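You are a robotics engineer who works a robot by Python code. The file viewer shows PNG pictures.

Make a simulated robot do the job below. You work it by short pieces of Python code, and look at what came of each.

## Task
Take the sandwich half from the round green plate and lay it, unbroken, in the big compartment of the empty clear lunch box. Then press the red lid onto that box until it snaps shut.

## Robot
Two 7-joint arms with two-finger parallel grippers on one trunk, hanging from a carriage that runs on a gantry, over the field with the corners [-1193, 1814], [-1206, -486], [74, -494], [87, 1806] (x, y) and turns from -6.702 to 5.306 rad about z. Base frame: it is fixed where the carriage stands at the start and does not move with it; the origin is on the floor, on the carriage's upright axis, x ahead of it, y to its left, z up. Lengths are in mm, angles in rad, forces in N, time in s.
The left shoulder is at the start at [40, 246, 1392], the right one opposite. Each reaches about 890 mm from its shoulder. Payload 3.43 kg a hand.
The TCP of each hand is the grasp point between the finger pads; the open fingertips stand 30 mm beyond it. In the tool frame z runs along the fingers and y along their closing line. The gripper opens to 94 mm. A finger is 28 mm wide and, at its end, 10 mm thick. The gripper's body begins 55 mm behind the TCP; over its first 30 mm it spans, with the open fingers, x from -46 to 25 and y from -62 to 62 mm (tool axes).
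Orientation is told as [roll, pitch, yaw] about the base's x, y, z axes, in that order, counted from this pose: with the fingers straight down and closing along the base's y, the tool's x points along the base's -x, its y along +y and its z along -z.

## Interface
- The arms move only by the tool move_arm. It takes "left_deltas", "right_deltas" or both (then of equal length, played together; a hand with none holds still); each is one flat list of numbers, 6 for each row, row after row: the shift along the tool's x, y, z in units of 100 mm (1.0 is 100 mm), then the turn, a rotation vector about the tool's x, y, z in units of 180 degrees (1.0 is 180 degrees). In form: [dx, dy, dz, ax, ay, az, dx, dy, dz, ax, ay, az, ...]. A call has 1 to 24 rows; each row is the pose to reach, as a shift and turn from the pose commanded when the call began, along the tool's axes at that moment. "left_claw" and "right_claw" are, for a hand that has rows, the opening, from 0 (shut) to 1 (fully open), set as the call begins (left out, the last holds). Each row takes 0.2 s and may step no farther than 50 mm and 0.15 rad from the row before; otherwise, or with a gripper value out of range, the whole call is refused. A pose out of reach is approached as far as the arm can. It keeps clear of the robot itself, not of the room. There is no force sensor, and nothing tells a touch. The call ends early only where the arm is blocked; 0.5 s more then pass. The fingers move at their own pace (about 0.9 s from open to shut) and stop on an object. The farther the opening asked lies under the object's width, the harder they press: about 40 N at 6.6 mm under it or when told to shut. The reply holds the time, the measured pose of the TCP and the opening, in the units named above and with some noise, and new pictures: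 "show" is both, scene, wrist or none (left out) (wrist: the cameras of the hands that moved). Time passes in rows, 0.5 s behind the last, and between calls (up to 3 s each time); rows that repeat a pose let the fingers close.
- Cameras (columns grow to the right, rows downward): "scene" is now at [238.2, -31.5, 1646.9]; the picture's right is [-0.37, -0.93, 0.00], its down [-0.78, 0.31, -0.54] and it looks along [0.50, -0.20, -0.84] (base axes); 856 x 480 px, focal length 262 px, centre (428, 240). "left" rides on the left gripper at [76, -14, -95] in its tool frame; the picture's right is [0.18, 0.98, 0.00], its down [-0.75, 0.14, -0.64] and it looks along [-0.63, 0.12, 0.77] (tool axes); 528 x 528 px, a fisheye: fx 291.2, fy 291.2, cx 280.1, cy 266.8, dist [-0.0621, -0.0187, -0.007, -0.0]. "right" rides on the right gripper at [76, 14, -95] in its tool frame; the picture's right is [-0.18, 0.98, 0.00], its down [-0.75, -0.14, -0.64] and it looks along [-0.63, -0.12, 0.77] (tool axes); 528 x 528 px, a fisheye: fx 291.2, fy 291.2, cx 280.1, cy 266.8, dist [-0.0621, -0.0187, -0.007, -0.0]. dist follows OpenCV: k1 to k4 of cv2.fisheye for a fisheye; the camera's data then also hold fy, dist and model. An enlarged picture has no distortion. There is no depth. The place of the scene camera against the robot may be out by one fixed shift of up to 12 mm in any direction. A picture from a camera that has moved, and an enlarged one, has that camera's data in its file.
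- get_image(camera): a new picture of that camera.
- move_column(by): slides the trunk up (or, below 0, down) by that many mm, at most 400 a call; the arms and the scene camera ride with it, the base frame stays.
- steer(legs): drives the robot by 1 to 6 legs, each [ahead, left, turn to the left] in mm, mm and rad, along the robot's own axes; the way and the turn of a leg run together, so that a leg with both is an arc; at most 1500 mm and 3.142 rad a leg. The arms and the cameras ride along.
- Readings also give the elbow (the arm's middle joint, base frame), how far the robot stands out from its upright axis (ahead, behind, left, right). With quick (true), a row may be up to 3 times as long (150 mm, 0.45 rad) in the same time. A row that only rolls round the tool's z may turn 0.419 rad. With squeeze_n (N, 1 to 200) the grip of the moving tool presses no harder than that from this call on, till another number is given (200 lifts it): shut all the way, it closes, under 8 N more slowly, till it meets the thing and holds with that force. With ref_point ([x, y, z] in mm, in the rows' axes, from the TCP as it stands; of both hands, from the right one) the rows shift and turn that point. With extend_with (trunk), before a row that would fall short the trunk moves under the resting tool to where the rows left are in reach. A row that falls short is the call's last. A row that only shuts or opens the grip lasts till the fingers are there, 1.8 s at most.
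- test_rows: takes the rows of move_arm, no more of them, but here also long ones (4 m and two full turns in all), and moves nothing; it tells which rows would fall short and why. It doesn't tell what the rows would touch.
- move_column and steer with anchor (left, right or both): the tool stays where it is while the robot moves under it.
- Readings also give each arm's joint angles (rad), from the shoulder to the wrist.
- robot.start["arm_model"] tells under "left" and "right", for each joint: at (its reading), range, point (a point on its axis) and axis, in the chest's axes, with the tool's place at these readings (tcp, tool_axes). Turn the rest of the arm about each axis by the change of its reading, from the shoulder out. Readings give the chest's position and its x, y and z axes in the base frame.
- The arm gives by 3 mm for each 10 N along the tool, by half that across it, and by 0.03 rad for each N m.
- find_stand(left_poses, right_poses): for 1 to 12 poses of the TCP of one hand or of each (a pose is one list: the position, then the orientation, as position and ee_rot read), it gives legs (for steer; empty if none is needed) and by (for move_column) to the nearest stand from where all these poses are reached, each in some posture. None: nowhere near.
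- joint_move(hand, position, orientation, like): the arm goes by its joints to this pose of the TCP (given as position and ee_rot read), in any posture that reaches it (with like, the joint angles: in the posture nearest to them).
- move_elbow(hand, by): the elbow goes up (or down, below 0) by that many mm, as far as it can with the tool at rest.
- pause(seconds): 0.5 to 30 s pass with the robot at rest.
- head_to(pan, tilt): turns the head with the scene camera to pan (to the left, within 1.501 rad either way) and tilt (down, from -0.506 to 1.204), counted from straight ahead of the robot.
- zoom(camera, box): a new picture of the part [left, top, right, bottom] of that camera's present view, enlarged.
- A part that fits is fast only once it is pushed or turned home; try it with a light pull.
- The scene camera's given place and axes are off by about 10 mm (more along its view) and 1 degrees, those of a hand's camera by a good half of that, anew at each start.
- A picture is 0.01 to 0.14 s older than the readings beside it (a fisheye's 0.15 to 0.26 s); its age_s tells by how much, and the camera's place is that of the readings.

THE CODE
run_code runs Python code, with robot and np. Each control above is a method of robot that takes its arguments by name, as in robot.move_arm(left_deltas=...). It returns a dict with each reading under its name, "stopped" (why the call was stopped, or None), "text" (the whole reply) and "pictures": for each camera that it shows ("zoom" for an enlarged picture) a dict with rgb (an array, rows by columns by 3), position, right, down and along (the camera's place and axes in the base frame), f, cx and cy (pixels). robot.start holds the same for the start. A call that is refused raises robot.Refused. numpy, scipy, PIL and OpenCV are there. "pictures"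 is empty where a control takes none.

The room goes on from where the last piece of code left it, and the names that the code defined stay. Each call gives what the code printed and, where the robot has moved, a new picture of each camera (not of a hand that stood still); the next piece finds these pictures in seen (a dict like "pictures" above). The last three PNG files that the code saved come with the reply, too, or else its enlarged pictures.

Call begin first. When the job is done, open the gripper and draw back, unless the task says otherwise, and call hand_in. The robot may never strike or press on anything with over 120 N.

Request:
begin()

```text
The code runs in /workdir/runs/start0.
time_s: 0.0
left_position: [389.7, 39.0, 1207.6]
left_ee_rot: [0.0, 0.001, 0.0]
left_opening: 93.6
left_joint angles: [2.429, 0.126, -2.265, 2.061, -0.707, 0.524, -2.85]
left_elbow: [282.4, 264.2, 1633.2]
right_position: [336.9, -372.8, 1241.8]
right_ee_rot: [0.001, 0.001, 0.0]
right_opening: 94.1
right_joint angles: [-0.162, 2.098, 0.304, 2.316, -1.274, 0.449, 2.51]
right_elbow: [94.9, -537.8, 1562.4]
trunk travel left (down, up): [-625.0, 156.0]
robot x, y, heading: [-1.0, 1.6, -0.001]
stands out: [440.0, 94.0, 343.0, 618.0]
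chest position: [-1.2, 0.2, 1392.6]
chest axes: [[1.0, 0.0, 0.0], [0.0, 1.0, 0.0], [0.0, 0.0, 1.0]]
head pan, tilt: [-0.382, 1.0]
at 0 s; pictures: scene, right, left
```

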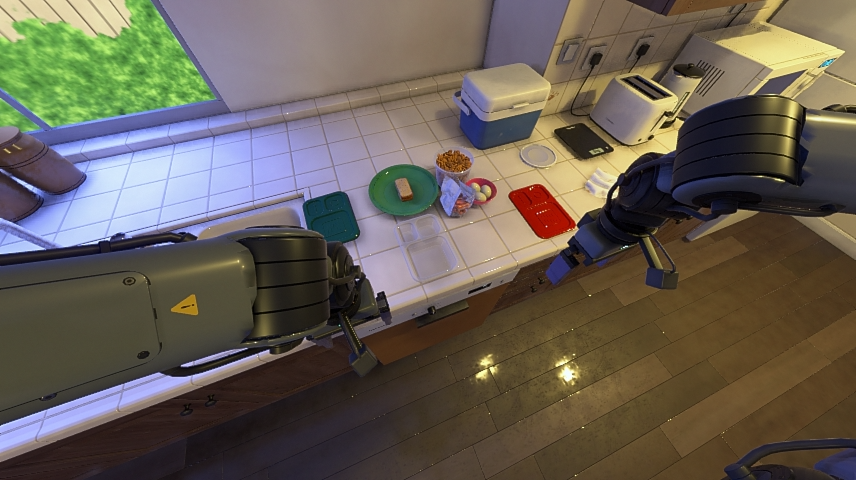

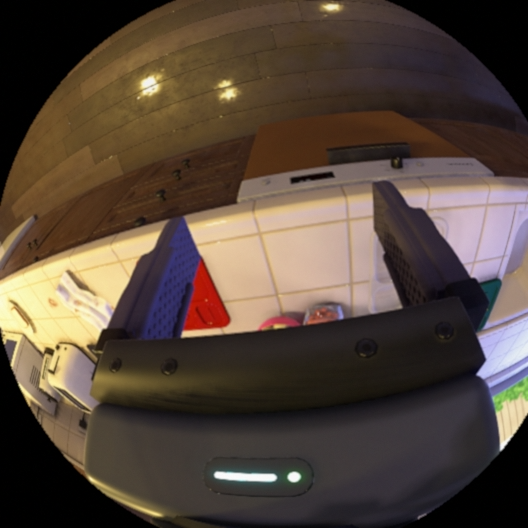

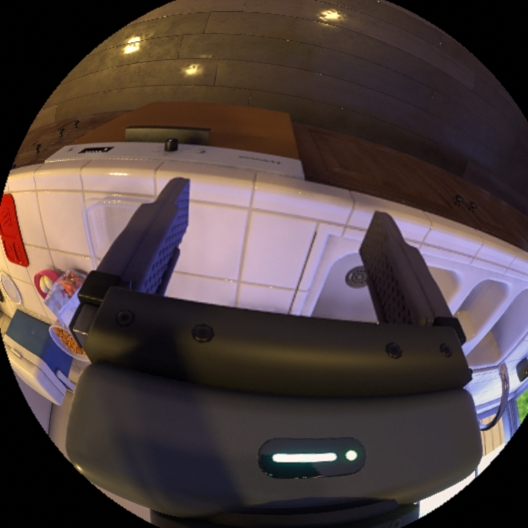

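```python
print(robot.start.keys())
for k,v in robot.start.items():
    if k not in ('pictures','text'): print(k, v)
for c,p in robot.start['pictures'].items():
    print(c, {k:v for k,v in p.items() if k!='rgb'})
z1=robot.zoom(camera='scene', box=[350,140,520,290])
z2=robot.zoom(camera='scene', box=[480,160,620,260])
z3=robot.zoom(camera='scene', box=[280,100,620,330])
print({k:v for k,v in z1['pictures']['zoom'].items() if k!='rgb'}, z1['pictures']['zoom']['rgb'].shape)
```

```text
dict_keys(['stopped', 'text', 'time_s', 'left_position', 'left_ee_rot', 'left_opening', 'left_joint angles', 'left_elbow', 'right_position', 'right_ee_rot', 'right_opening', 'right_joint angles', 'right_elbow', 'trunk travel left (down, up)', 'robot x, y, heading', 'stands out', 'chest position', 'chest axes', 'head pan, tilt', 'pictures', 'arm_model'])
stopped None
time_s 0.0
left_position [389.7, 39.0, 1207.6]
left_ee_rot [0.0, 0.001, 0.0]
left_opening 93.6
left_joint angles [2.429, 0.126, -2.265, 2.061, -0.707, 0.524, -2.85]
left_elbow [282.4, 264.2, 1633.2]
right_position [336.9, -372.8, 1241.8]
right_ee_rot [0.001, 0.001, 0.0]
right_opening 94.1
right_joint angles [-0.162, 2.098, 0.304, 2.316, -1.274, 0.449, 2.51]
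right_elbow [94.9, -537.8, 1562.4]
trunk travel left (down, up) [-625.0, 156.0]
robot x, y, heading [-1.0, 1.6, -0.001]
stands out [440.0, 94.0, 343.0, 618.0]
chest position [-1.2, 0.2, 1392.6]
chest axes [[1.0, 0.0, 0.0], [0.0, 1.0, 0.0], [0.0, 0.0, 1.0]]
head pan, tilt [-0.382, 1.0]
arm_model {'left': {'at': [2.4302, 0.12497, -2.26526, 2.06123, -0.70668, 0.52412, -2.84925], 'range': [[-1.15192, 2.96706], [-0.40143, 2.56563], [-2.56563, 2.56563], [0.03491, 2.51327], [-1.46608, 1.46608], [-2.00713, 2.00713], [-3.00197, 3.00197]], 'point': [[40.0, 173.2, 0.0], [40.0, 246.2, 0.0], [105.8, 258.9, 76.4], [276.6, 264.6, 243.8], [352.8, 49.8, 73.1], [390.2, 38.6, 5.4], [390.2, 38.6, -49.6]], 'axis': [[0.0, -1.0, 0.0], [-0.7575, 0.0, 0.6529], [-0.6478, -0.1247, -0.7515], [0.5299, 0.635, -0.5621], [-0.8292, 0.2492, -0.5003], [0.2877, 0.9577, 0.0002], [0.0001, -0.0002, 1.0]], 'slides': [False, False, False, False, False, False, False], 'tcp': [390.2, 38.6, -184.6], 'tool_axes': [[-1.0, -0.0005, 0.0001], [-0.0005, 1.0, 0.0002], [-0.0001, 0.0002, -1.0]]}, 'right': {'at': [-0.16162, 2.09876, 0.30421, 2.31658, -1.27479, 0.44925, 2.50961], 'range': [[-1.15192, 2.96706], [-0.40143, 2.56563], [-2.56563, 2.56563], [0.03491, 2.51327], [-1.46608, 1.46608], [-2.00713, 2.00713], [-3.00197, 3.00197]], 'point': [[40.0, -173.2, 0.0], [40.0, -246.2, 0.0], [48.2, -334.0, 50.6], [98.2, -534.1, 171.6], [309.8, -353.5, 110.9], [337.2, -373.5, 40.5], [337.2, -373.5, -14.5]], 'axis': [[0.0, -1.0, 0.0], [-0.987, 0.0, 0.161], [0.0811, -0.8639, 0.4972], [-0.1629, 0.4806, 0.8617], [0.7268, -0.5322, 0.4342], [0.5907, 0.8069, 0.0001], [0.0, 0.0001, -1.0]], 'slides': [False, False, False, False, False, False, False], 'tcp': [337.2, -373.5, -149.5], 'tool_axes': [[-1.0, 0.0, 0.0], [0.0, 1.0, 0.0001], [0.0, 0.0001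, -1.0]]}}
scene {'position': array([ 238.2,  -31.5, 1646.9]), 'right': array([-0.3735, -0.9276,  0.    ]), 'down': array([-0.781 ,  0.3145, -0.5396]), 'along': array([ 0.5006, -0.2016, -0.8419]), 'f': 261.8, 'cx': 428.0, 'cy': 240.0, 'age_s': 0.029}
right {'position': array([ 260.6, -359.2, 1337.1]), 'right': array([1.838e-01, 9.830e-01, 5.000e-04]), 'down': array([ 0.7544, -0.1415,  0.641 ]), 'along': array([ 0.6301, -0.1175, -0.7676]), 'f': 291.2, 'cx': 280.1, 'cy': 266.8, 'fy': 291.2, 'dist': array([-0.0621, -0.0187, -0.007 , -0.    ]), 'model': 'fisheye', 'age_s': 0.24}
left {'position': array([ 314.7,   23.6, 1302.1]), 'right': array([-1.843e-01,  9.829e-01,  2.000e-04]), 'down': array([0.7536, 0.1412, 0.642 ]), 'along': array([ 0.631 ,  0.1184, -0.7667]), 'f': 291.2, 'cx': 280.1, 'cy': 266.8, 'fy': 291.2, 'dist': array([-0.0621, -0.0187, -0.007 , -0.    ]), 'model': 'fisheye', 'age_s': 0.23}
{'position': array([ 238.2,  -31.5, 1646.9]), 'right': array([-0.3735, -0.9276,  0.    ]), 'down': array([-0.781 ,  0.3145, -0.5396]), 'along': array([ 0.5006, -0.2016, -0.8419]), 'f': 837.9, 'cx': 405.6, 'cy': 320.0, 'age_s': 0.029} (480, 856, 3)
at 0 s; pictures: 002_zoom.png, 003_zoom.png, 004_zoom.png
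```

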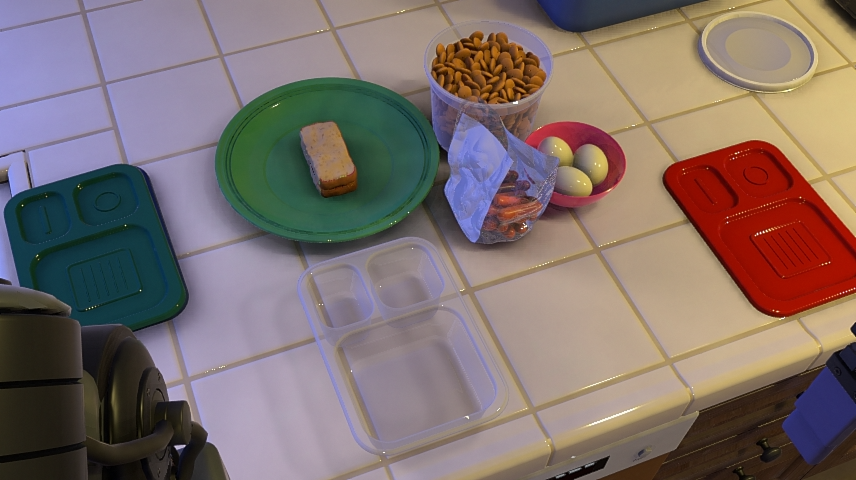

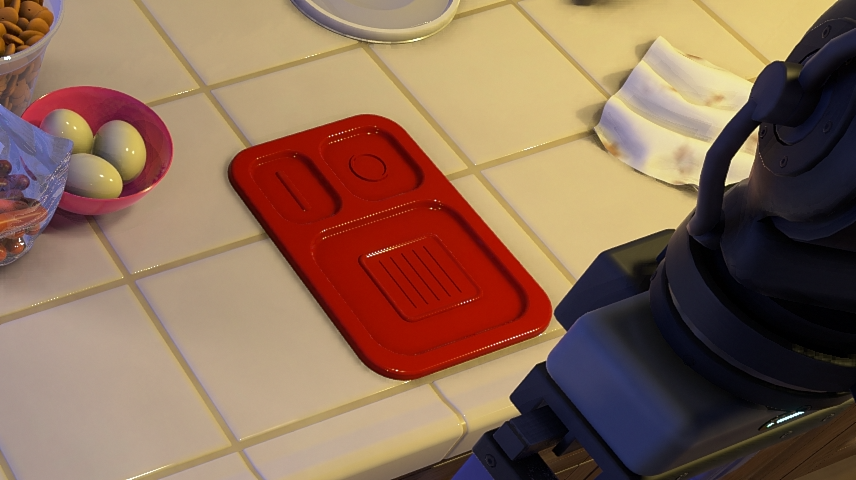

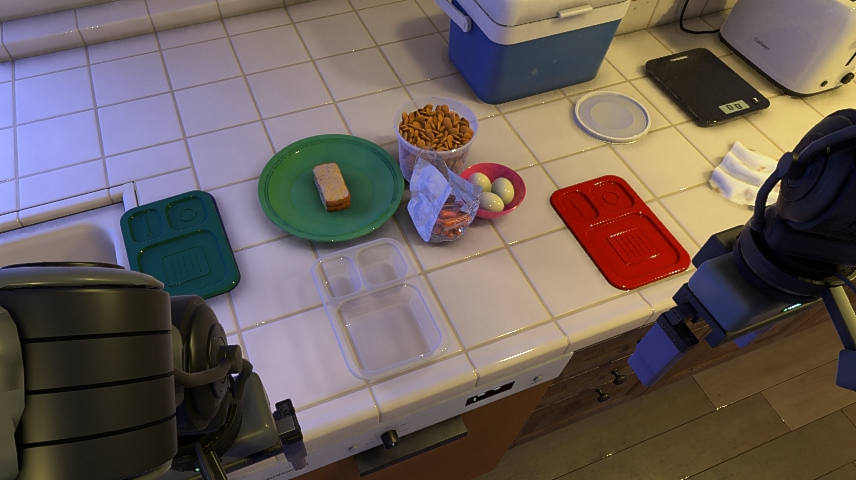

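```python
import cv2, json
from PIL import Image, ImageDraw
from scipy.spatial.transform import Rotation as Rot
np.set_printoptions(precision=3, suppress=True)
R0=np.array([[-1,0,0],[0,1,0],[0,0,-1.]])
def rpy2R(r): return Rot.from_euler('xyz',r).as_matrix()@R0
def R2rpy(R): return Rot.from_matrix(R@R0.T).as_euler('xyz')
def ray(p,uv):
    u,v=uv
    fy=p.get('fy',p['f'])
    if p.get('model')=='fisheye':
        K=np.array([[p['f'],0,p['cx']],[0,fy,p['cy']],[0,0,1.]])
        xd=(u-p['cx'])/p['f']; yd=(v-p['cy'])/fy
        td=np.hypot(xd,yd); k=p['dist']; t=td
        for _ in range(30):
            g=t*(1+k[0]*t**2+k[1]*t**4+k[2]*t**6+k[3]*t**8)-td
            dg=1+3*k[0]*t**2+5*k[1]*t**4+7*k[2]*t**6+9*k[3]*t**8
            t-=g/dg
        c=np.array([np.sin(t)*xd/max(td,1e-9),np.sin(t)*yd/max(td,1e-9),np.cos(t)])
    else:
        c=np.array([(u-p['cx'])/p['f'],(v-p['cy'])/fy,1.])
    d=c[0]*np.array(p['right'])+c[1]*np.array(p['down'])+c[2]*np.array(p['along'])
    return np.array(p['position'],float), d/np.linalg.norm(d)
def onz(p,uv,z):
    o,d=ray(p,uv); return o+d*(z-o[2])/d[2]
def proj(p,X):
    X=np.atleast_2d(X)-np.array(p['position'])
    x=X@np.array(p['right']); y=X@np.array(p['down']); z=X@np.array(p['along'])
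    fy=p.get('fy',p['f'])
    if p.get('model')=='fisheye':
        r=np.hypot(x,y); t=np.arctan2(r,z); k=p['dist']
        td=t*(1+k[0]*t**2+k[1]*t**4+k[2]*t**6+k[3]*t**8)
        return np.stack([p['cx']+p['f']*td*x/np.maximum(r,1e-9),p['cy']+fy*td*y/np.maximum(r,1e-9)],-1)
    return np.stack([p['cx']+p['f']*x/z,p['cy']+fy*y/z],-1)
def tri(obs):
    A=np.zeros((3,3)); b=np.zeros(3); rs=[]
    for p,uv in obs:
        o,d=ray(p,uv); M=np.eye(3)-np.outer(d,d); A+=M; b+=M@o; rs.append((o,M))
    X=np.linalg.solve(A,b)
    return X,[round(float(np.linalg.norm(M@(X-o))),1) for o,M in rs]
def brief(r):
    for k in ['stopped','time_s','left_position','left_ee_rot','left_opening','right_position','right_ee_rot','right_opening','left_joint angles','right_joint angles','left_elbow','right_elbow','robot x, y, heading','chest position']:
        if k in r: print(k,r[k])
S0=robot.start['pictures']['scene']
for n,uv in dict(sand=(404,188),box=(430,250),lid=(542,210),edge=(470,290)).items(): print(n,onz(S0,uv,900))
za=robot.zoom(camera='scene', box=[385,205,475,290])['pictures']['zoom']
zb=robot.zoom(camera='scene', box=[500,172,590,252])['pictures']['zoom']
zc=robot.zoom(camera='scene', box=[365,150,445,230])['pictures']['zoom']
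```

```text
sand [ 939.602 -213.499  900.   ]
box [ 643.395 -201.811  900.   ]
lid [ 647.482 -645.782  900.   ]
edge [ 468.62  -260.993  900.   ]
at 0 s; pictures: 005_zoom.png, 006_zoom.png, 007_zoom.png
```

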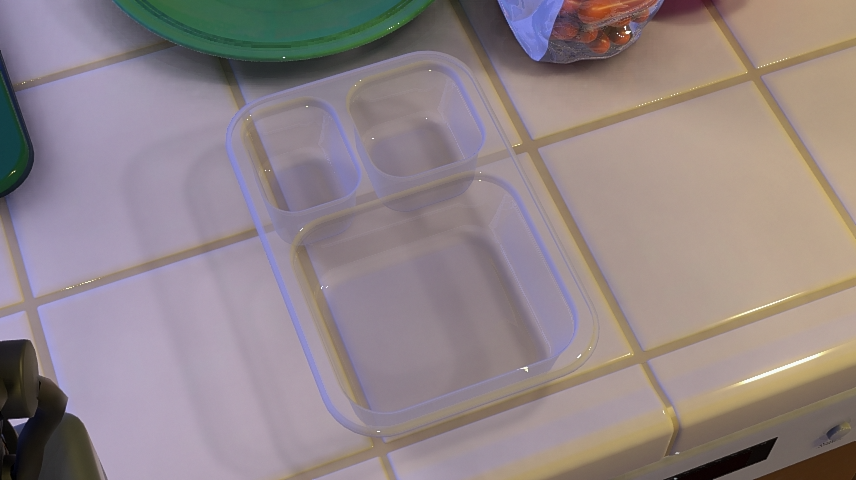

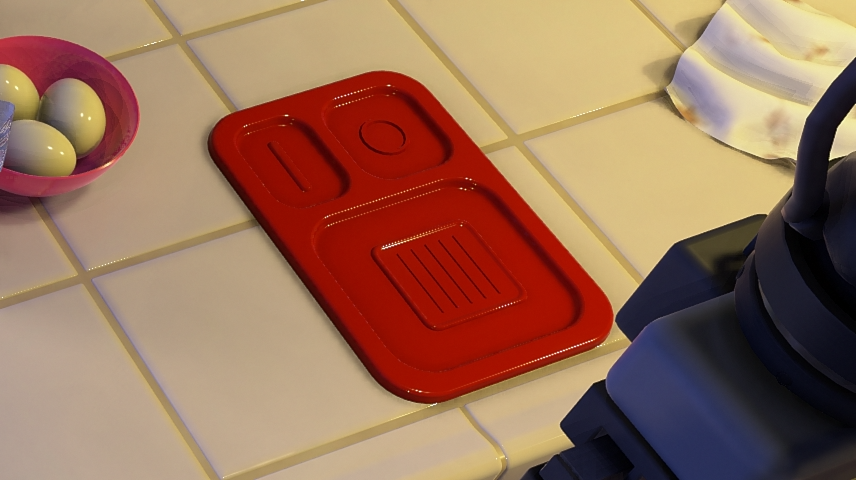

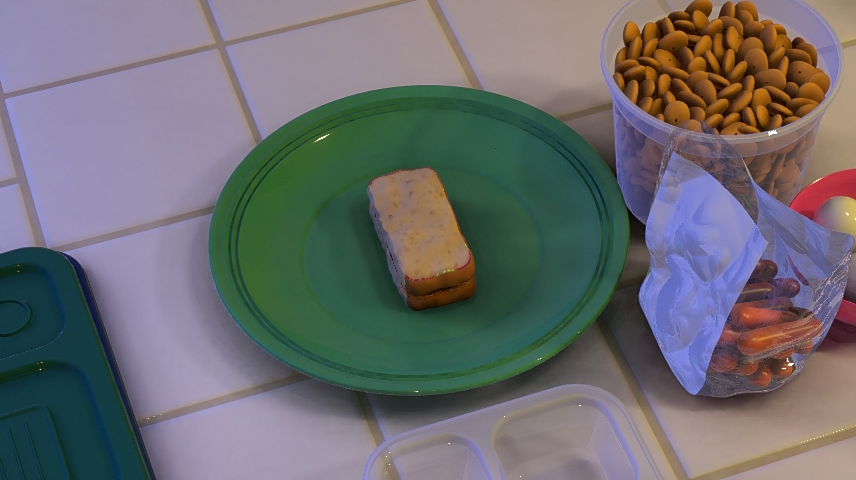

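```python
r=robot.steer(legs=[[60,-250,0]])
brief(r)
S1=r['pictures']['scene']
print({k:v for k,v in S1.items() if k!='rgb'})
r=robot.head_to(pan=-0.1,tilt=1.0)
S1=r['pictures']['scene']
print({k:v for k,v in S1.items() if k!='rgb'})
```

```text
stopped None
time_s 2.0
left_position [450.2, -208.8, 1207.6]
left_ee_rot [0.0, 0.001, -0.002]
left_opening 93.6
right_position [397.2, -621.0, 1243.3]
right_ee_rot [0.001, 0.001, -0.002]
right_opening 94.1
left_joint angles [2.429, 0.126, -2.265, 2.061, -0.707, 0.524, -2.85]
right_joint angles [-0.162, 2.098, 0.304, 2.316, -1.274, 0.449, 2.51]
left_elbow [338.0, 17.7, 1636.9]
right_elbow [157.9, -782.3, 1566.2]
robot x, y, heading [63.4, -246.6, -0.002]
chest position [59.4, -245.9, 1392.8]
{'position': array([ 297.9, -278.2, 1646.9]), 'right': array([-0.375, -0.927,  0.   ]), 'down': array([-0.78 ,  0.316, -0.54 ]), 'along': array([ 0.5  , -0.203, -0.842]), 'f': 261.8, 'cx': 428.0, 'cy': 240.0, 'age_s': 0.034}
{'position': array([ 303.8, -255.6, 1646.9]), 'right': array([-0.1  , -0.995,  0.   ]), 'down': array([-0.838,  0.084, -0.54 ]), 'along': array([ 0.537, -0.054, -0.842]), 'f': 261.8, 'cx': 428.0, 'cy': 240.0, 'age_s': 0.056}
at 3 s; pictures: scene, right, left
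```

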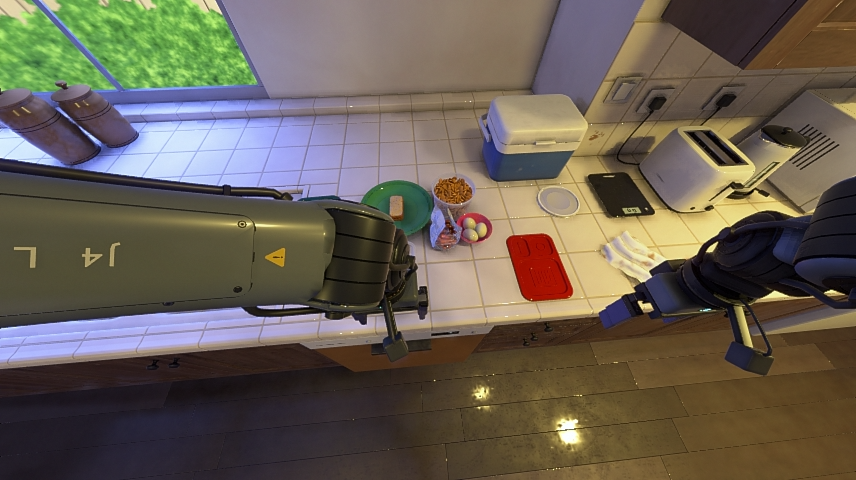

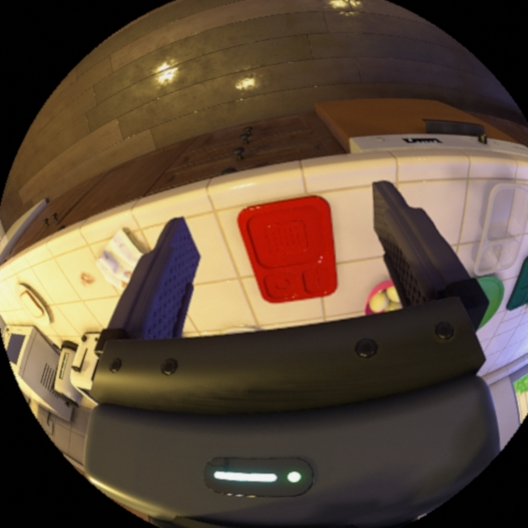

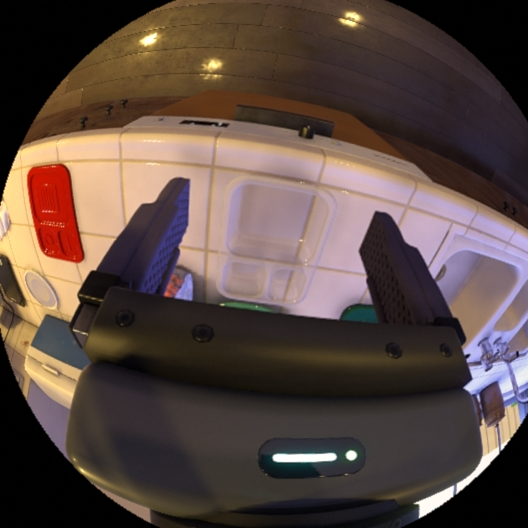

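```python
A=dict(seen)
for c in A: print(c,{k:v for k,v in A[c].items() if k!='rgb'})
zd=robot.zoom(camera='scene', box=[480,225,600,315])['pictures']['zoom']
ze=robot.zoom(camera='right', box=[205,170,375,330])['pictures']['zoom']
zf=robot.zoom(camera='left', box=[190,150,360,320])['pictures']['zoom']
print({k:v for k,v in ze.items() if k!='rgb'}, ze['rgb'].shape)
```

```text
scene {'position': array([ 303.8, -255.6, 1646.9]), 'right': array([-0.1  , -0.995,  0.   ]), 'down': array([-0.838,  0.084, -0.54 ]), 'along': array([ 0.537, -0.054, -0.842]), 'f': 261.8, 'cx': 428.0, 'cy': 240.0, 'age_s': 0.056}
right {'position': array([ 319.9, -606.6, 1336.9]), 'right': array([ 0.186,  0.983, -0.   ]), 'down': array([ 0.753, -0.142,  0.642]), 'along': array([ 0.631, -0.12 , -0.767]), 'f': 291.2, 'cx': 280.1, 'cy': 266.8, 'fy': 291.2, 'dist': array([-0.062, -0.019, -0.007, -0.   ]), 'model': 'fisheye', 'age_s': 0.234}
left {'position': array([ 374. , -224.6, 1301.4]), 'right': array([-0.184,  0.983, -0.   ]), 'down': array([0.754, 0.141, 0.641]), 'along': array([ 0.63 ,  0.118, -0.767]), 'f': 291.2, 'cx': 280.1, 'cy': 266.8, 'fy': 291.2, 'dist': array([-0.062, -0.019, -0.007, -0.   ]), 'model': 'fisheye', 'age_s': 0.223}
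{'position': array([ 319.9, -606.6, 1336.9]), 'right': array([ 0.186,  0.983, -0.   ]), 'down': array([ 0.753, -0.142,  0.642]), 'along': array([ 0.631, -0.12 , -0.767]), 'f': 830.8, 'cx': 230.6, 'cy': 319.3, 'age_s': 0.234} (528, 528, 3)
at 3 s; pictures: 011_zoom.png, 012_zoom.png, 013_zoom.png
```

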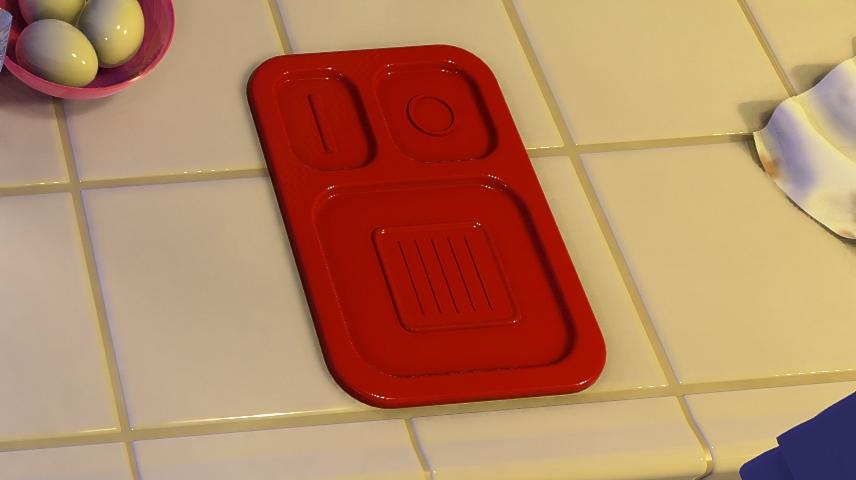

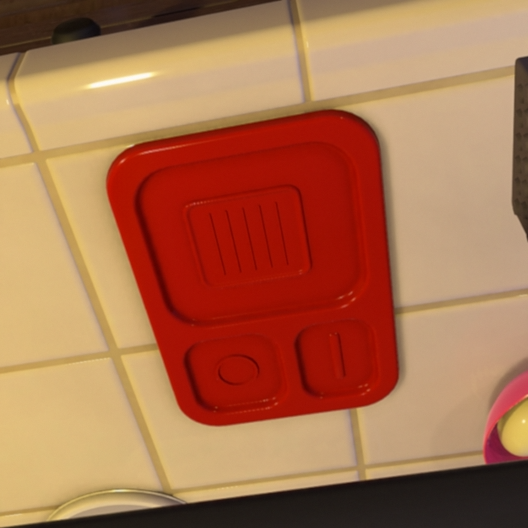

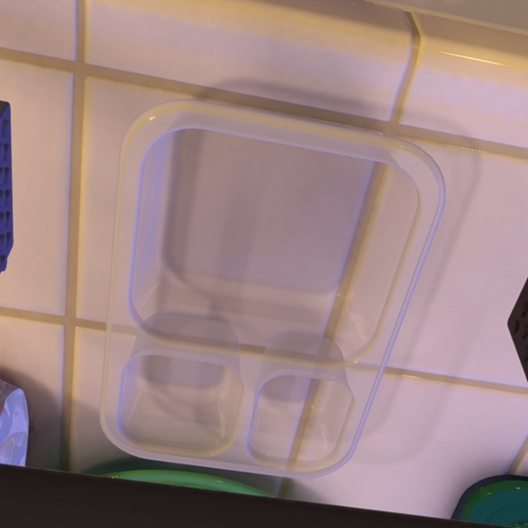

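```python
print(tri([(zd,(570,149)),(ze,(115,353)),(zb,(517,139))]))
print(tri([(zd,(570,149)),(zb,(517,139))]))
print(tri([(zd,(675,391)),(ze,(38,155))]))
print('ring',tri([(zd,(430,115)),(ze,(238,369)),(zb,(382,137))]))
print(tri([(za,(533,146)),(zf,(70,321))]))
print(tri([(za,(640,357)),(zf,(79,68))]))
```

```text
(array([ 688.809, -757.27 ,  897.07 ]), [3.8, 7.2, 3.7])
(array([ 683.357, -750.74 ,  900.754]), [0.8, 0.8])
(array([ 539.229, -766.635,  880.337]), [4.8, 4.8])
ring (array([ 719.292, -675.449,  900.207]), [2.5, 5.3, 2.8])
(array([ 705.17 , -299.655,  879.147]), [2.2, 2.2])
(array([ 558.273, -306.721,  841.455]), [1.9, 1.9])
at 3 s; pictures: none, as the robot has not moved
```

```python
ST={}
def upd(r):
    for k,v in r.items():
        if k not in('pictures','text'): ST[k]=v
    return r
upd(r)
def pose(h): return np.array(ST[h+'_position'],float), rpy2R(ST[h+'_ee_rot'])
def mkrows(p0,Ra,p1,Rb,step=40,astep=0.12,n=None):
    dp=Ra.T@(np.array(p1)-p0); rv=Rot.from_matrix(Ra.T@Rb).as_rotvec()
    if n is None: n=int(max(1,np.ceil(np.linalg.norm(dp)/step),np.ceil(np.linalg.norm(rv)/astep)))
    return [list(dp*i/n/100)+list(rv*i/n/np.pi) for i in range(1,n+1)]
def flat(rows): return [float(x) for row in rows for x in row]
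def goto(h,p1,rpy=None,R=None,step=40,astep=0.12,claw=None,show=None,**kw):
    p0,Ra=pose(h)
    Rb=R if R is not None else (rpy2R(rpy) if rpy is not None else Ra)
    rows=mkrows(p0,Ra,p1,Rb,step,astep)
    if len(rows)>24: rows=mkrows(p0,Ra,p1,Rb,n=24)
    a={h+'_deltas':flat(rows)}
    if claw is not None: a[h+'_claw']=claw
    if show: a['show']=show
    a.update(kw)
    r=upd(robot.move_arm(**a))
    print(h,'->',r[h+'_position'],r[h+'_ee_rot'],'open',r[h+'_opening'],'stopped',r['stopped'])
    return r
def test(h,p1,rpy=None,R=None):
    p0,Ra=pose(h)
    Rb=R if R is not None else (rpy2R(rpy) if rpy is not None else Ra)
    rows=mkrows(p0,Ra,p1,Rb,step=60,astep=0.2)
    r=robot.test_rows(**{h+'_deltas':flat(rows)})
    print(r['text']); return r
t=test('right',[640,-640,1050],[0,0,0])
t=test('right',[670,-640,930],[0,0,np.pi/2])
t=test('right',[670,-640,930],[0,0,-np.pi/2])
t=test('left',[915,-210,940],[0,0,0])
t=test('right',[915,-210,940],[0,0,0])
```

```text
right hand would fall short: row 6 (row 6: joint 1, 2 at its end (1 is at the shoulder); short by 13.0 mm and 0.0 rad; another posture of the arm reaches the last pose; with extend_with the robot looks for a place from which the rows are in reach)
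right hand would fall short: row 6, 7, 8 (row 6: joint 1, 2 at its end (1 is at the shoulder); short by 12.0 mm and 0.035 rad; another posture of the arm reaches the last pose; with extend_with the robot looks for a place from which the rows are in reach)
right hand would fall short: row 4, 5, 6, 7, 8 (row 4: joint 1, 7 at its end (1 is at the shoulder); short by 20.0 mm and 0.087 rad; another posture of the arm reaches the last pose; with extend_with the robot looks for a place from which the rows are in reach)
left hand would fall short: row 3, 4, 5, 6, 7, 8, 9 (row 3: joint 3, 7 at its end (1 is at the shoulder); short by 31.0 mm and 0.0 rad; no clear posture reaches the last pose from here; with extend_with the robot looks for a place from which the rows are in reach)
right hand would fall short: row 5, 6, 7, 8, 9, 10, 11, 12, 13 (row 5: joint 1, 2 at its end (1 is at the shoulder); short by 19.0 mm and 0.0 rad; no clear posture reaches the last pose from here; with extend_with the robot looks for a place from which the rows are in reach)
at 3 s; pictures: scene
```

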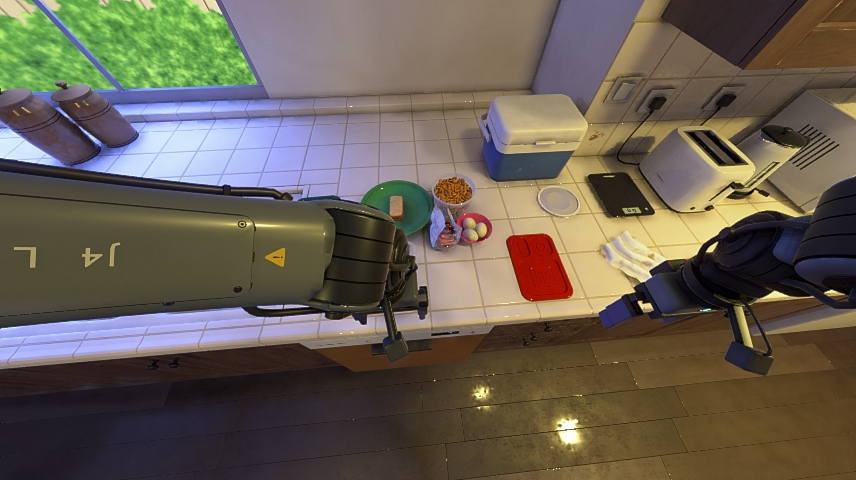

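```python
from scipy.optimize import least_squares
AM=robot.start['arm_model']
def fk(h,q,chest=None,axes=None,pts=False):
    m=AM[h]; R=np.eye(3); t=np.zeros(3); P=[]
    for i in range(7):
        a=np.array(m['axis'][i]); a=a/np.linalg.norm(a); p=np.array(m['point'][i])
        P.append(R@p+t)
        Ri=Rot.from_rotvec(a*(q[i]-m['at'][i])).as_matrix()
        t=R@(p-Ri@p)+t; R=R@Ri
    X=R@np.array(m['tcp'])+t; Rt=R@np.array(m['tool_axes']).T
    c=np.array(ST['chest position']) if chest is None else np.array(chest)
    Cx=np.array(ST['chest axes']).T if axes is None else axes
    if pts: return Cx@X+c, Cx@Rt, np.array([Cx@p+c for p in P])
    return Cx@X+c, Cx@Rt
for h in('left','right'):
    X,Rt=fk(h,ST[h+'_joint angles']); print(X,R2rpy(Rt),ST[h+'_position'])
    print(fk(h,np.zeros(7),chest=[0,0,0],axes=np.eye(3),pts=True))
def ik(h,X,R,q0,chest=None,axes=None,wmid=0.02,wq=0.0):
    rg=np.array(AM[h]['range']); mid=rg.mean(1); half=(rg[:,1]-rg[:,0])/2
    def f(q):
        x,r=fk(h,q,chest,axes)
        return np.r_[(x-X)/10,Rot.from_matrix(r@R.T).as_rotvec()*30,wmid*10*((q-mid)/half)**3,wq*(q-q0)]
    s=least_squares(f,np.clip(q0,rg[:,0]+1e-3,rg[:,1]-1e-3),bounds=(rg[:,0],rg[:,1]),max_nfev=100)
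    x,r=fk(h,s.x,chest,axes)
    return s.x,np.linalg.norm(x-X),np.min(np.minimum(s.x-rg[:,0],rg[:,1]-s.x))
def iks(h,X,rpy,chest=None,axes=None,n=12):
    rg=np.array(AM[h]['range']); out=[]; rs=np.random.RandomState(0)
    for i in range(n):
        q,e,m=ik(h,np.array(X,float),rpy2R(rpy),rs.uniform(rg[:,0],rg[:,1]),chest,axes)
        if e<2 and not any(np.abs(q-o[0]).max()<0.3 for o in out): out.append((q,e,m))
    for q,e,m in sorted(out,key=lambda o:-o[2]): print(h,q,'margin %.2f'%m,'elbow',fk(h,q,chest,axes,True)[2][3])
    return out
print(robot.find_stand(left_poses=[[935,-210,925,0,0,0],[935,-210,1030,0,0,0],[610,-210,920,0,0,np.pi/2]])['text'])
print(robot.find_stand(right_poses=[[935,-210,925,0,0,0],[935,-210,1030,0,0,0],[610,-210,920,0,0,np.pi/2]])['text'])
o=iks('right',[640,-640,1050],[0,0,0])
```

```text
[ 449.881 -208.202 1207.032] [-0.001  0.001 -0.001] [449.7, -209.1, 1207.4]
(array([  40.152,  246.307, -889.967]), array([[-1.,  0.,  0.],
       [ 0.,  1.,  0.],
       [-0.,  0., -1.]]), array([[  40.   ,  173.2  ,    0.   ],
       [  40.   ,  246.2  ,    0.   ],
       [  40.04 ,  246.233, -101.626],
       [  71.368,  246.223, -338.79 ],
       [  40.069,  246.32 , -621.817],
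       [  40.14 ,  246.305, -699.967],
       [  40.134,  246.32 , -754.967]]))
[ 396.455 -620.355 1242.373] [-0.001 -0.    -0.002] [397.2, -621.5, 1243.3]
(array([  39.845, -246.196, -889.895]), array([[-1., -0., -0.],
       [-0.,  1.,  0.],
       [ 0.,  0., -1.]]), array([[  40.   , -173.2  ,    0.   ],
       [  40.   , -246.2  ,    0.   ],
       [  39.939, -246.249, -101.668],
       [  71.208, -246.183, -338.741],
       [  39.867, -246.185, -621.748],
       [  39.87 , -246.215, -699.895],
       [  39.861, -246.203, -754.895]]))
legs: [[12.0, -73.5, 0.0], [0.0, 0.0, -1.047]]
by: -200.0
legs: [[12.6, 76.5, 0.0], [0.0, 0.0, 1.047]]
by: -200.0
right [ 0.575  0.174  0.16   1.372  0.145 -1.971 -0.365] margin 0.04 elbow [ 305.848 -556.234 1129.212]
at 3 s; pictures: scene
```

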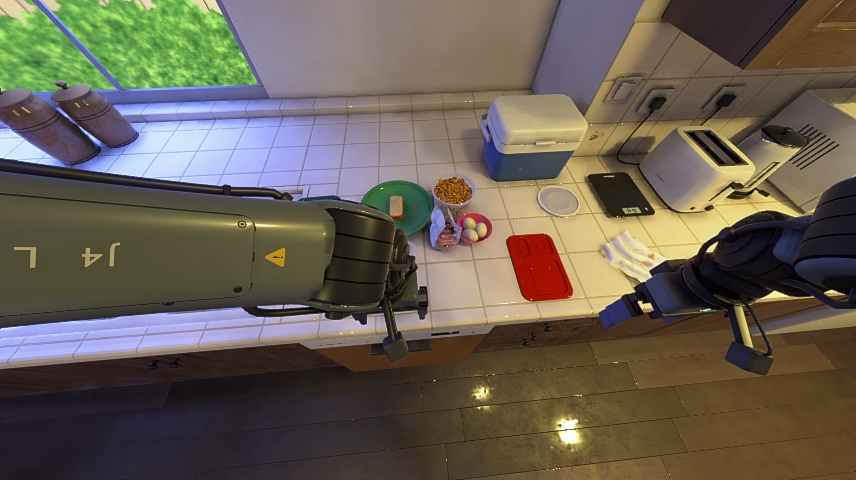

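```python
def Rz(a): return Rot.from_euler('z',a).as_matrix()
def ik(h,X,R,q0,chest=None,axes=None,wmid=0.01,wq=0.0):
    rg=np.array(AM[h]['range']); mid=rg.mean(1); half=(rg[:,1]-rg[:,0])/2
    def f(q):
        x,r=fk(h,q,chest,axes)
        return np.r_[(x-X)/3,Rot.from_matrix(r@R.T).as_rotvec()*60,wmid*10*((q-mid)/half)**3,wq*(q-q0)]
    s=least_squares(f,np.clip(q0,rg[:,0]+1e-3,rg[:,1]-1e-3),bounds=(rg[:,0],rg[:,1]),max_nfev=150)
    x,r=fk(h,s.x,chest,axes)
    return s.x,np.linalg.norm(x-X)+100*np.linalg.norm(Rot.from_matrix(r@R.T).as_rotvec()),np.min(np.minimum(s.x-rg[:,0],rg[:,1]-s.x))
for ch,hd in [([75,-320,1250],-1.047),([75,-320,1190],-1.047)]:
  print(ch,hd)
  for X,y in [([935,-210,925],0),([935,-210,1040],0),([610,-210,920],0),([670,-640,920],np.pi/2),([670,-640,920],-np.pi/2)]:
    print(' ',X,y); o=iks('left',X,[0,0,y],ch,Rz(hd),n=8)
r=upd(robot.head_to(pan=-1.45,tilt=0.7)); Image.fromarray(r['pictures']['scene']['rgb']).save('look_right.png')
r=upd(robot.head_to(pan=1.45,tilt=0.7)); Image.fromarray(r['pictures']['scene']['rgb']).save('look_left.png')
r=upd(robot.head_to(pan=0,tilt=0.3))
```

```text
[75, -320, 1250] -1.047
  [935, -210, 925] 0
left [ 0.474  0.712  0.887  1.02   0.05  -1.852 -0.073] margin 0.16 elbow [ 579.57  -221.909 1044.992]
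left [-1.109  2.219 -0.721  0.967  0.5    0.828 -2.783] margin 0.04 elbow [ 642.312 -245.089 1312.798]
  [935, -210, 1040] 0
left [-0.894  2.333 -1.031  0.988  0.802  0.92  -2.572] margin 0.23 elbow [ 625.155 -253.084 1371.787]
left [ 2.537  0.922  2.532  1.085 -0.394  0.984  2.816] margin 0.03 elbow [ 616.035 -202.895 1392.046]
  [610, -210, 920] 0
left [ 2.967  0.794  2.139  2.331 -0.229  0.028  3.002] margin 0.00 elbow [ 560.788 -148.528 1462.307]
  [670, -640, 920] 1.5707963267948966
left [ 1.74   0.695 -2.113  1.286 -1.188  0.244 -1.491] margin 0.28 elbow [ 616.334 -372.396 1280.912]
left [ 1.815 -0.243  2.25   1.336  1.012  0.367 -0.069] margin 0.16 elbow [ 422.876 -545.802 1311.798]
  [670, -640, 920] -1.5707963267948966
left [ 1.732  0.698 -2.096  1.283 -1.198  0.235  1.644] margin 0.27 elbow [ 616.786 -371.82  1278.959]
left [ 1.94  -0.14   2.513  1.397  0.735  0.498  2.892] margin 0.05 elbow [ 445.48  -526.857 1348.354]
[75, -320, 1190] -1.047
  [935, -210, 925] 0
left [-0.983  2.288 -0.905  1.001  0.659  0.865 -2.675] margin 0.17 elbow [ 633.642 -252.099 1287.065]
left [ 0.525  0.756  0.865  1.087  0.01  -1.977 -0.042] margin 0.03 elbow [ 591.02  -221.591 1001.119]
left [ 2.403  0.967  2.566  1.076 -0.24   0.919  2.928] margin 0.00 elbow [ 627.815 -207.811 1304.204]
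  [935, -210, 1040] 0
left [-0.797  2.353 -1.118  0.929  0.938  1.014 -2.459] margin 0.21 elbow [ 616.484 -245.252 1333.281]
left [ 2.62   0.86   2.499  1.06  -0.501  1.078  2.734] margin 0.07 elbow [ 603.524 -204.894 1356.833]
  [610, -210, 920] 0
  [670, -640, 920] 1.5707963267948966
left [ 1.908  0.688 -2.204  1.345 -1.221  0.343 -1.46 ] margin 0.24 elbow [ 611.779 -365.932 1264.308]
left [ 1.961 -0.241  2.29   1.4    1.014  0.474 -0.108] margin 0.16 elbow [ 416.816 -535.165 1298.377]
left [-1.08   2.555  0.616  1.412 -0.966  0.498 -1.312] margin 0.01 elbow [ 592.511 -378.724 1305.12 ]
  [670, -640, 920] -1.5707963267948966
left [ 1.901  0.691 -2.191  1.342 -1.23   0.336  1.677] margin 0.24 elbow [ 612.34  -365.553 1262.681]
left [ 2.073 -0.147  2.516  1.453  0.753  0.584  2.876] margin 0.05 elbow [ 435.317 -514.151 1330.374]
at 10 s; pictures: scene, look_right.png, look_left.png
```

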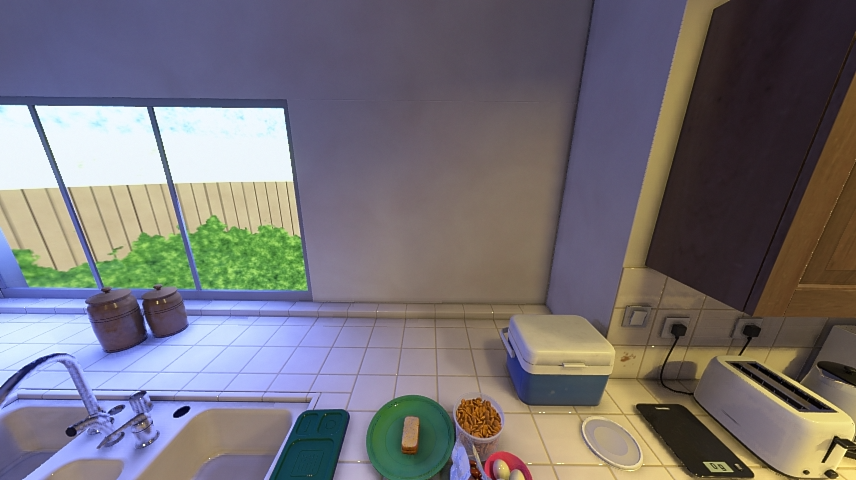

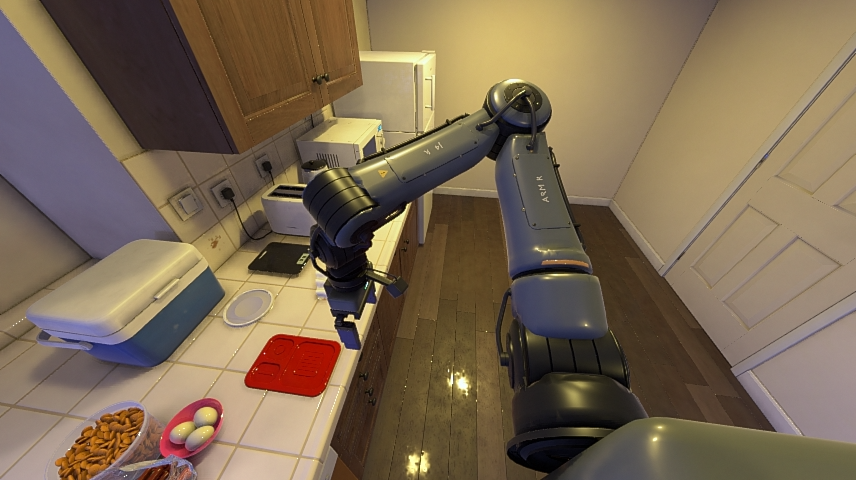

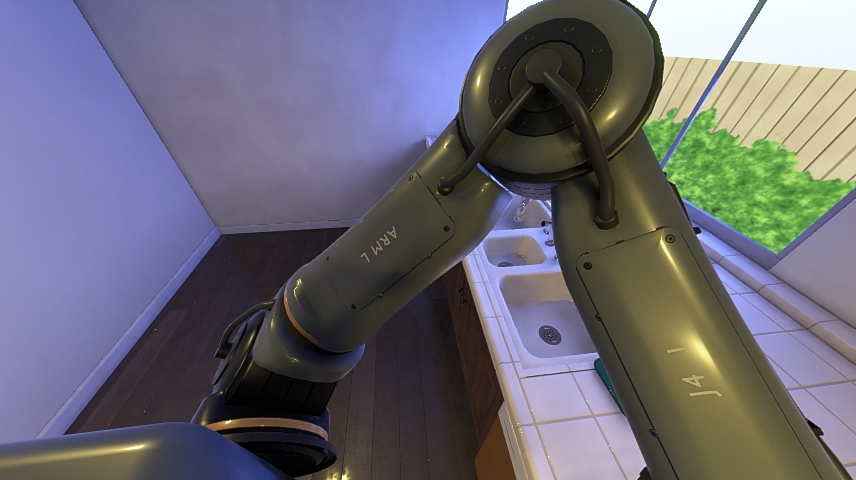

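```python
qL=np.array(ST['left_joint angles'])
for y0 in (-50,-150,-250):
 for hd in (-0.95,-1.25,-1.5):
  for cz in (1220,1300):
    ch=[74,y0,cz]; s=''
    for X,y in [([930,-210,920],np.pi),([930,-210,1040],np.pi),([610,-210,1040],np.pi),([610,-210,920],np.pi)]:
        q,e,m=ik('left',np.array(X,float),rpy2R([0,0,y]),np.array([2.0,0.5,-2.2,1.3,-0.8,0.6,0]),ch,Rz(hd))
        s+=' | e%.0f m%.2f'%(e,m)
        if X[0]==930 and X[2]==920: qq=q
    print(y0,hd,cz,s,qq)
```

```text
-50 -0.95 1220  | e21 m0.00 | e27 m0.00 | e0 m0.13 | e0 m0.21 [ 1.586  0.55  -2.566  0.306 -1.014  0.893 -0.549]
-50 -0.95 1300  | e24 m0.00 | e22 m0.00 | e0 m0.18 | e0 m0.28 [ 1.412  0.533 -2.566  0.242 -0.786  0.903 -0.379]
-50 -1.25 1220  | e0 m0.09 | e7 m0.00 | e66 m0.00 | e4 m0.00 [ 1.686  0.995 -2.478  0.446 -1.214  0.747 -0.758]
-50 -1.25 1300  | e0 m0.12 | e0 m0.00 | e28 m0.00 | e0 m0.21 [ 1.441  0.956 -2.45   0.391 -0.96   0.833 -0.572]
-50 -1.5 1220  | e0 m0.02 | e0 m0.50 | e0 m0.16 | e0 m0.22 [ 1.621  1.467 -1.893  0.497 -1.443  0.242 -1.026]
-50 -1.5 1300  | e0 m0.31 | e0 m0.48 | e0 m0.18 | e0 m0.33 [ 1.224  1.405 -1.88   0.525 -1.153  0.519 -0.829]
-150 -0.95 1220  | e3 m0.00 | e11 m0.00 | e0 m0.00 | e0 m0.06 [ 1.6    0.685 -2.566  0.326 -1.137  0.909 -0.77 ]
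-150 -0.95 1300  | e4 m0.00 | e5 m0.00 | e0 m0.00 | e0 m0.21 [ 1.403  0.657 -2.566  0.253 -0.884  0.955 -0.574]
-150 -1.25 1220  | e0 m0.07 | e34 m0.00 | e0 m0.12 | e0 m0.18 [ 1.723  1.327 -2.047  0.637 -1.4    0.285 -0.994]
-150 -1.25 1300  | e0 m0.28 | e0 m0.00 | e0 m0.14 | e0 m0.30 [ 1.383  1.257 -1.961  0.571 -1.187  0.435 -0.91 ]
-150 -1.5 1220  | e0 m0.66 | e0 m0.46 | e0 m0.00 | e0 m0.12 [ 0.265  1.889 -1.233  1.05  -0.809  0.706 -0.544]
-150 -1.5 1300  | e0 m0.80 | e0 m0.56 | e0 m0.09 | e0 m0.24 [ 0.212  1.73  -1.28   0.954 -0.661  0.677 -0.472]
-250 -0.95 1220  | e0 m0.19 | e4 m0.00 | e99 m0.00 | e0 m0.23 [ 1.694  0.941 -2.379  0.503 -1.252  0.648 -0.981]
-250 -0.95 1300  | e0 m0.18 | e0 m0.11 | e0 m0.19 | e0 m0.35 [ 1.467  0.888 -2.386  0.425 -1.023  0.752 -0.834]
-250 -1.25 1220  | e0 m0.00 | e0 m0.46 | e0 m0.06 | e0 m0.12 [ 1.368  1.543 -1.526  0.683 -1.466  0.119 -1.175]
-250 -1.25 1300  | e0 m0.28 | e0 m0.46 | e0 m0.08 | e0 m0.24 [ 1.113  1.472 -1.636  0.679 -1.19   0.368 -1.04 ]
-250 -1.5 1220  | e0 m0.59 | e0 m0.41 | e49 m0.00 | e0 m0.12 [ 0.511  1.972 -1.647  1.084 -0.633  0.766 -0.574]
-250 -1.5 1300  | e0 m0.70 | e0 m0.54 | e27 m0.00 | e0 m0.24 [ 0.59   1.813 -1.87   0.998 -0.409  0.74  -0.429]
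at 10 s; pictures: none, as the robot has not moved
```

```python
r=upd(robot.steer(legs=[[10,55,0],[0,0,-1.42]])); brief(r)
r=upd(robot.move_column(by=-60))
r=upd(robot.head_to(pan=1.45,tilt=0.95)); brief(r)
t=test('left',[640,-200,1120],[0,0,-np.pi+1e-3])
```

```text
stopped None
time_s 14.3
left_position [167.3, -570.3, 1207.5]
left_ee_rot [0.001, 0.0, -1.418]
left_opening 93.6
right_position [-248.0, -580.7, 1241.5]
right_ee_rot [0.0, 0.0, -1.418]
right_opening 94.1
left_joint angles [2.429, 0.124, -2.265, 2.061, -0.707, 0.525, -2.85]
right_joint angles [-0.161, 2.098, 0.304, 2.316, -1.274, 0.449, 2.51]
left_elbow [373.8, -426.2, 1635.7]
right_elbow [-447.1, -368.7, 1563.0]
robot x, y, heading [67.0, -190.7, -1.419]
chest position [69.5, -191.1, 1392.5]
stopped None
time_s 17.6
left_position [167.8, -570.4, 1145.6]
left_ee_rot [0.001, 0.0, -1.416]
left_opening 93.6
right_position [-248.5, -582.1, 1181.1]
right_ee_rot [0.0, 0.0, -1.416]
right_opening 94.1
left_joint angles [2.431, 0.126, -2.264, 2.061, -0.707, 0.525, -2.848]
right_joint angles [-0.161, 2.098, 0.305, 2.316, -1.278, 0.449, 2.508]
left_elbow [372.7, -422.0, 1576.8]
right_elbow [-445.1, -368.9, 1505.0]
robot x, y, heading [67.0, -190.7, -1.417]
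chest position [69.5, -192.0, 1331.8]
left hand would fall short: row 2, 3, 4, 5, 6, 7, 8, 9, 10, 11 (row 2: joint 3, 7 at its end (1 is at the shoulder); short by 34.0 mm and 0.087 rad; another posture of the arm reaches the last pose; with extend_with the robot looks for a place from which the rows are in reach)
at 18 s; pictures: scene, right, left
```

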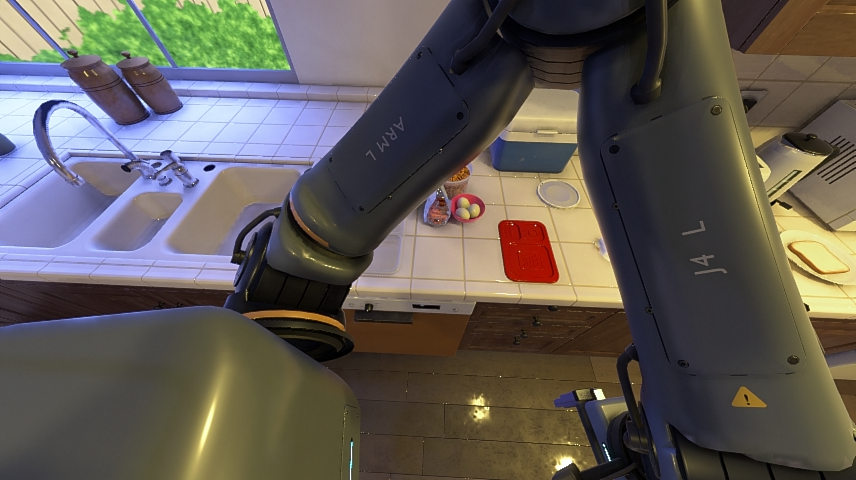

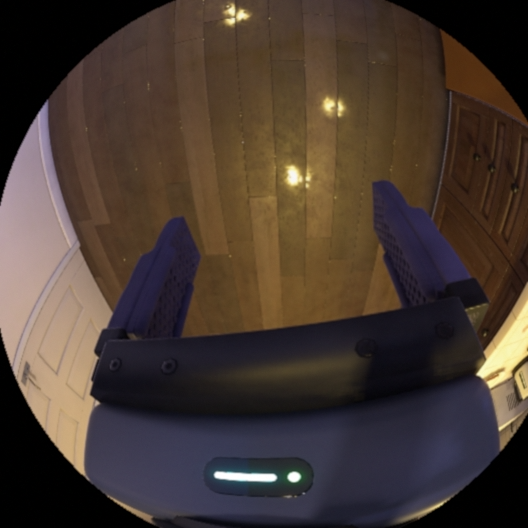

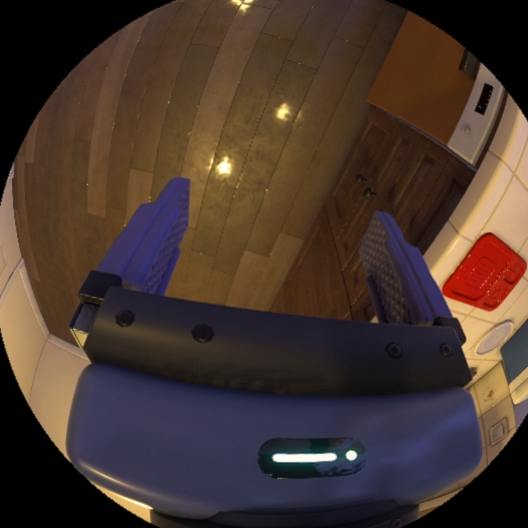

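```python
def pathrows(h,wps,step=45,astep=0.13):
    p0,Ra=pose(h); rows=[]; pp,Rp=p0,Ra
    for p1,Rb in wps:
        p1=np.array(p1,float); Rb=rpy2R(Rb) if np.ndim(Rb)==1 else Rb
        rv=Rot.from_matrix(Rp.T@Rb).as_rotvec()
        n=int(max(1,np.ceil(np.linalg.norm(p1-pp)/step),np.ceil(np.linalg.norm(rv)/astep)))
        for i in range(1,n+1):
            p=pp+(p1-pp)*i/n; R=Rp@Rot.from_rotvec(rv*i/n).as_matrix()
            rows.append(list(Ra.T@(p-p0)/100)+list(Rot.from_matrix(Ra.T@R).as_rotvec()/np.pi))
        pp,Rp=p1,Rb
    return rows
def tpath(h,wps,**k):
    rows=pathrows(h,wps,**k); print(len(rows),'rows'); r=robot.test_rows(**{h+'_deltas':flat(rows)}); print(r['text']); return r
def gpath(h,wps,step=45,astep=0.13,**kw):
    rows=pathrows(h,wps,step,astep); r=upd(robot.move_arm(**{h+'_deltas':flat(rows)},**kw))
    print(h,'->',r[h+'_position'],r[h+'_ee_rot'],'open',r[h+'_opening'],'stopped',r['stopped'],'q',r[h+'_joint angles']); return r
W=[([300,-640,1130],[0,0,-2.1]),([560,-560,1130],[0,0,-2.7]),([720,-380,1120],[0,0,-3.1]),([740,-200,1100],[0,0,-3.14])]
t=tpath('left',W)
```

```text
24 rows
left hand would fall short: row 2, 3, 4, 5, 6, 7, 8, 9, 10, 11, 12, 13, 14, 15, 16, 17, 18, 19, 20, 21, 22, 23, 24 (row 2: joint 3, 7 at its end (1 is at the shoulder); short by 10.0 mm and 0.052 rad; another posture of the arm reaches the last pose; with extend_with the robot looks for a place from which the rows are in reach)
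at 18 s; pictures: scene
```

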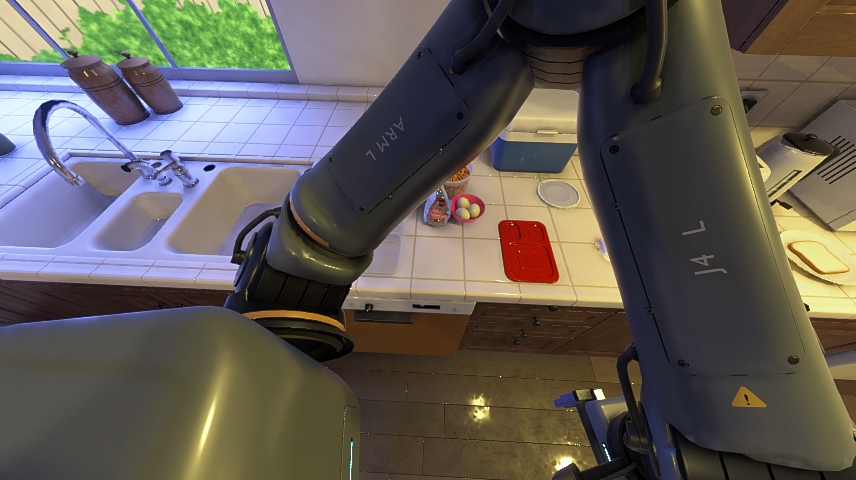

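```python
r=goto('left',pose('left')[0],[0,0,1.2],astep=0.35)
print(ST['left_joint angles'])
W=[([300,-640,1130],[0,0,1.8]),([560,-560,1130],[0,0,2.4]),([720,-380,1120],[0,0,2.9]),([740,-200,1100],[0,0,3.14])]
t=tpath('left',W)
```

```text
left -> [168.6, -570.8, 1148.0] [0.004, 0.001, 1.204] open 93.6 stopped None
[2.201, 0.26, -2.007, 2.033, -1.065, 0.431, -0.339]
23 rows
left hand would fall short: row 14, 15, 16, 17, 18, 19, 20, 21, 22, 23 (row 14: joint 3, 5 at its end (1 is at the shoulder); short by 17.0 mm and 0.035 rad; another posture of the arm reaches the last pose; with extend_with the robot looks for a place from which the rows are in reach)
at 20 s; pictures: scene, left
```

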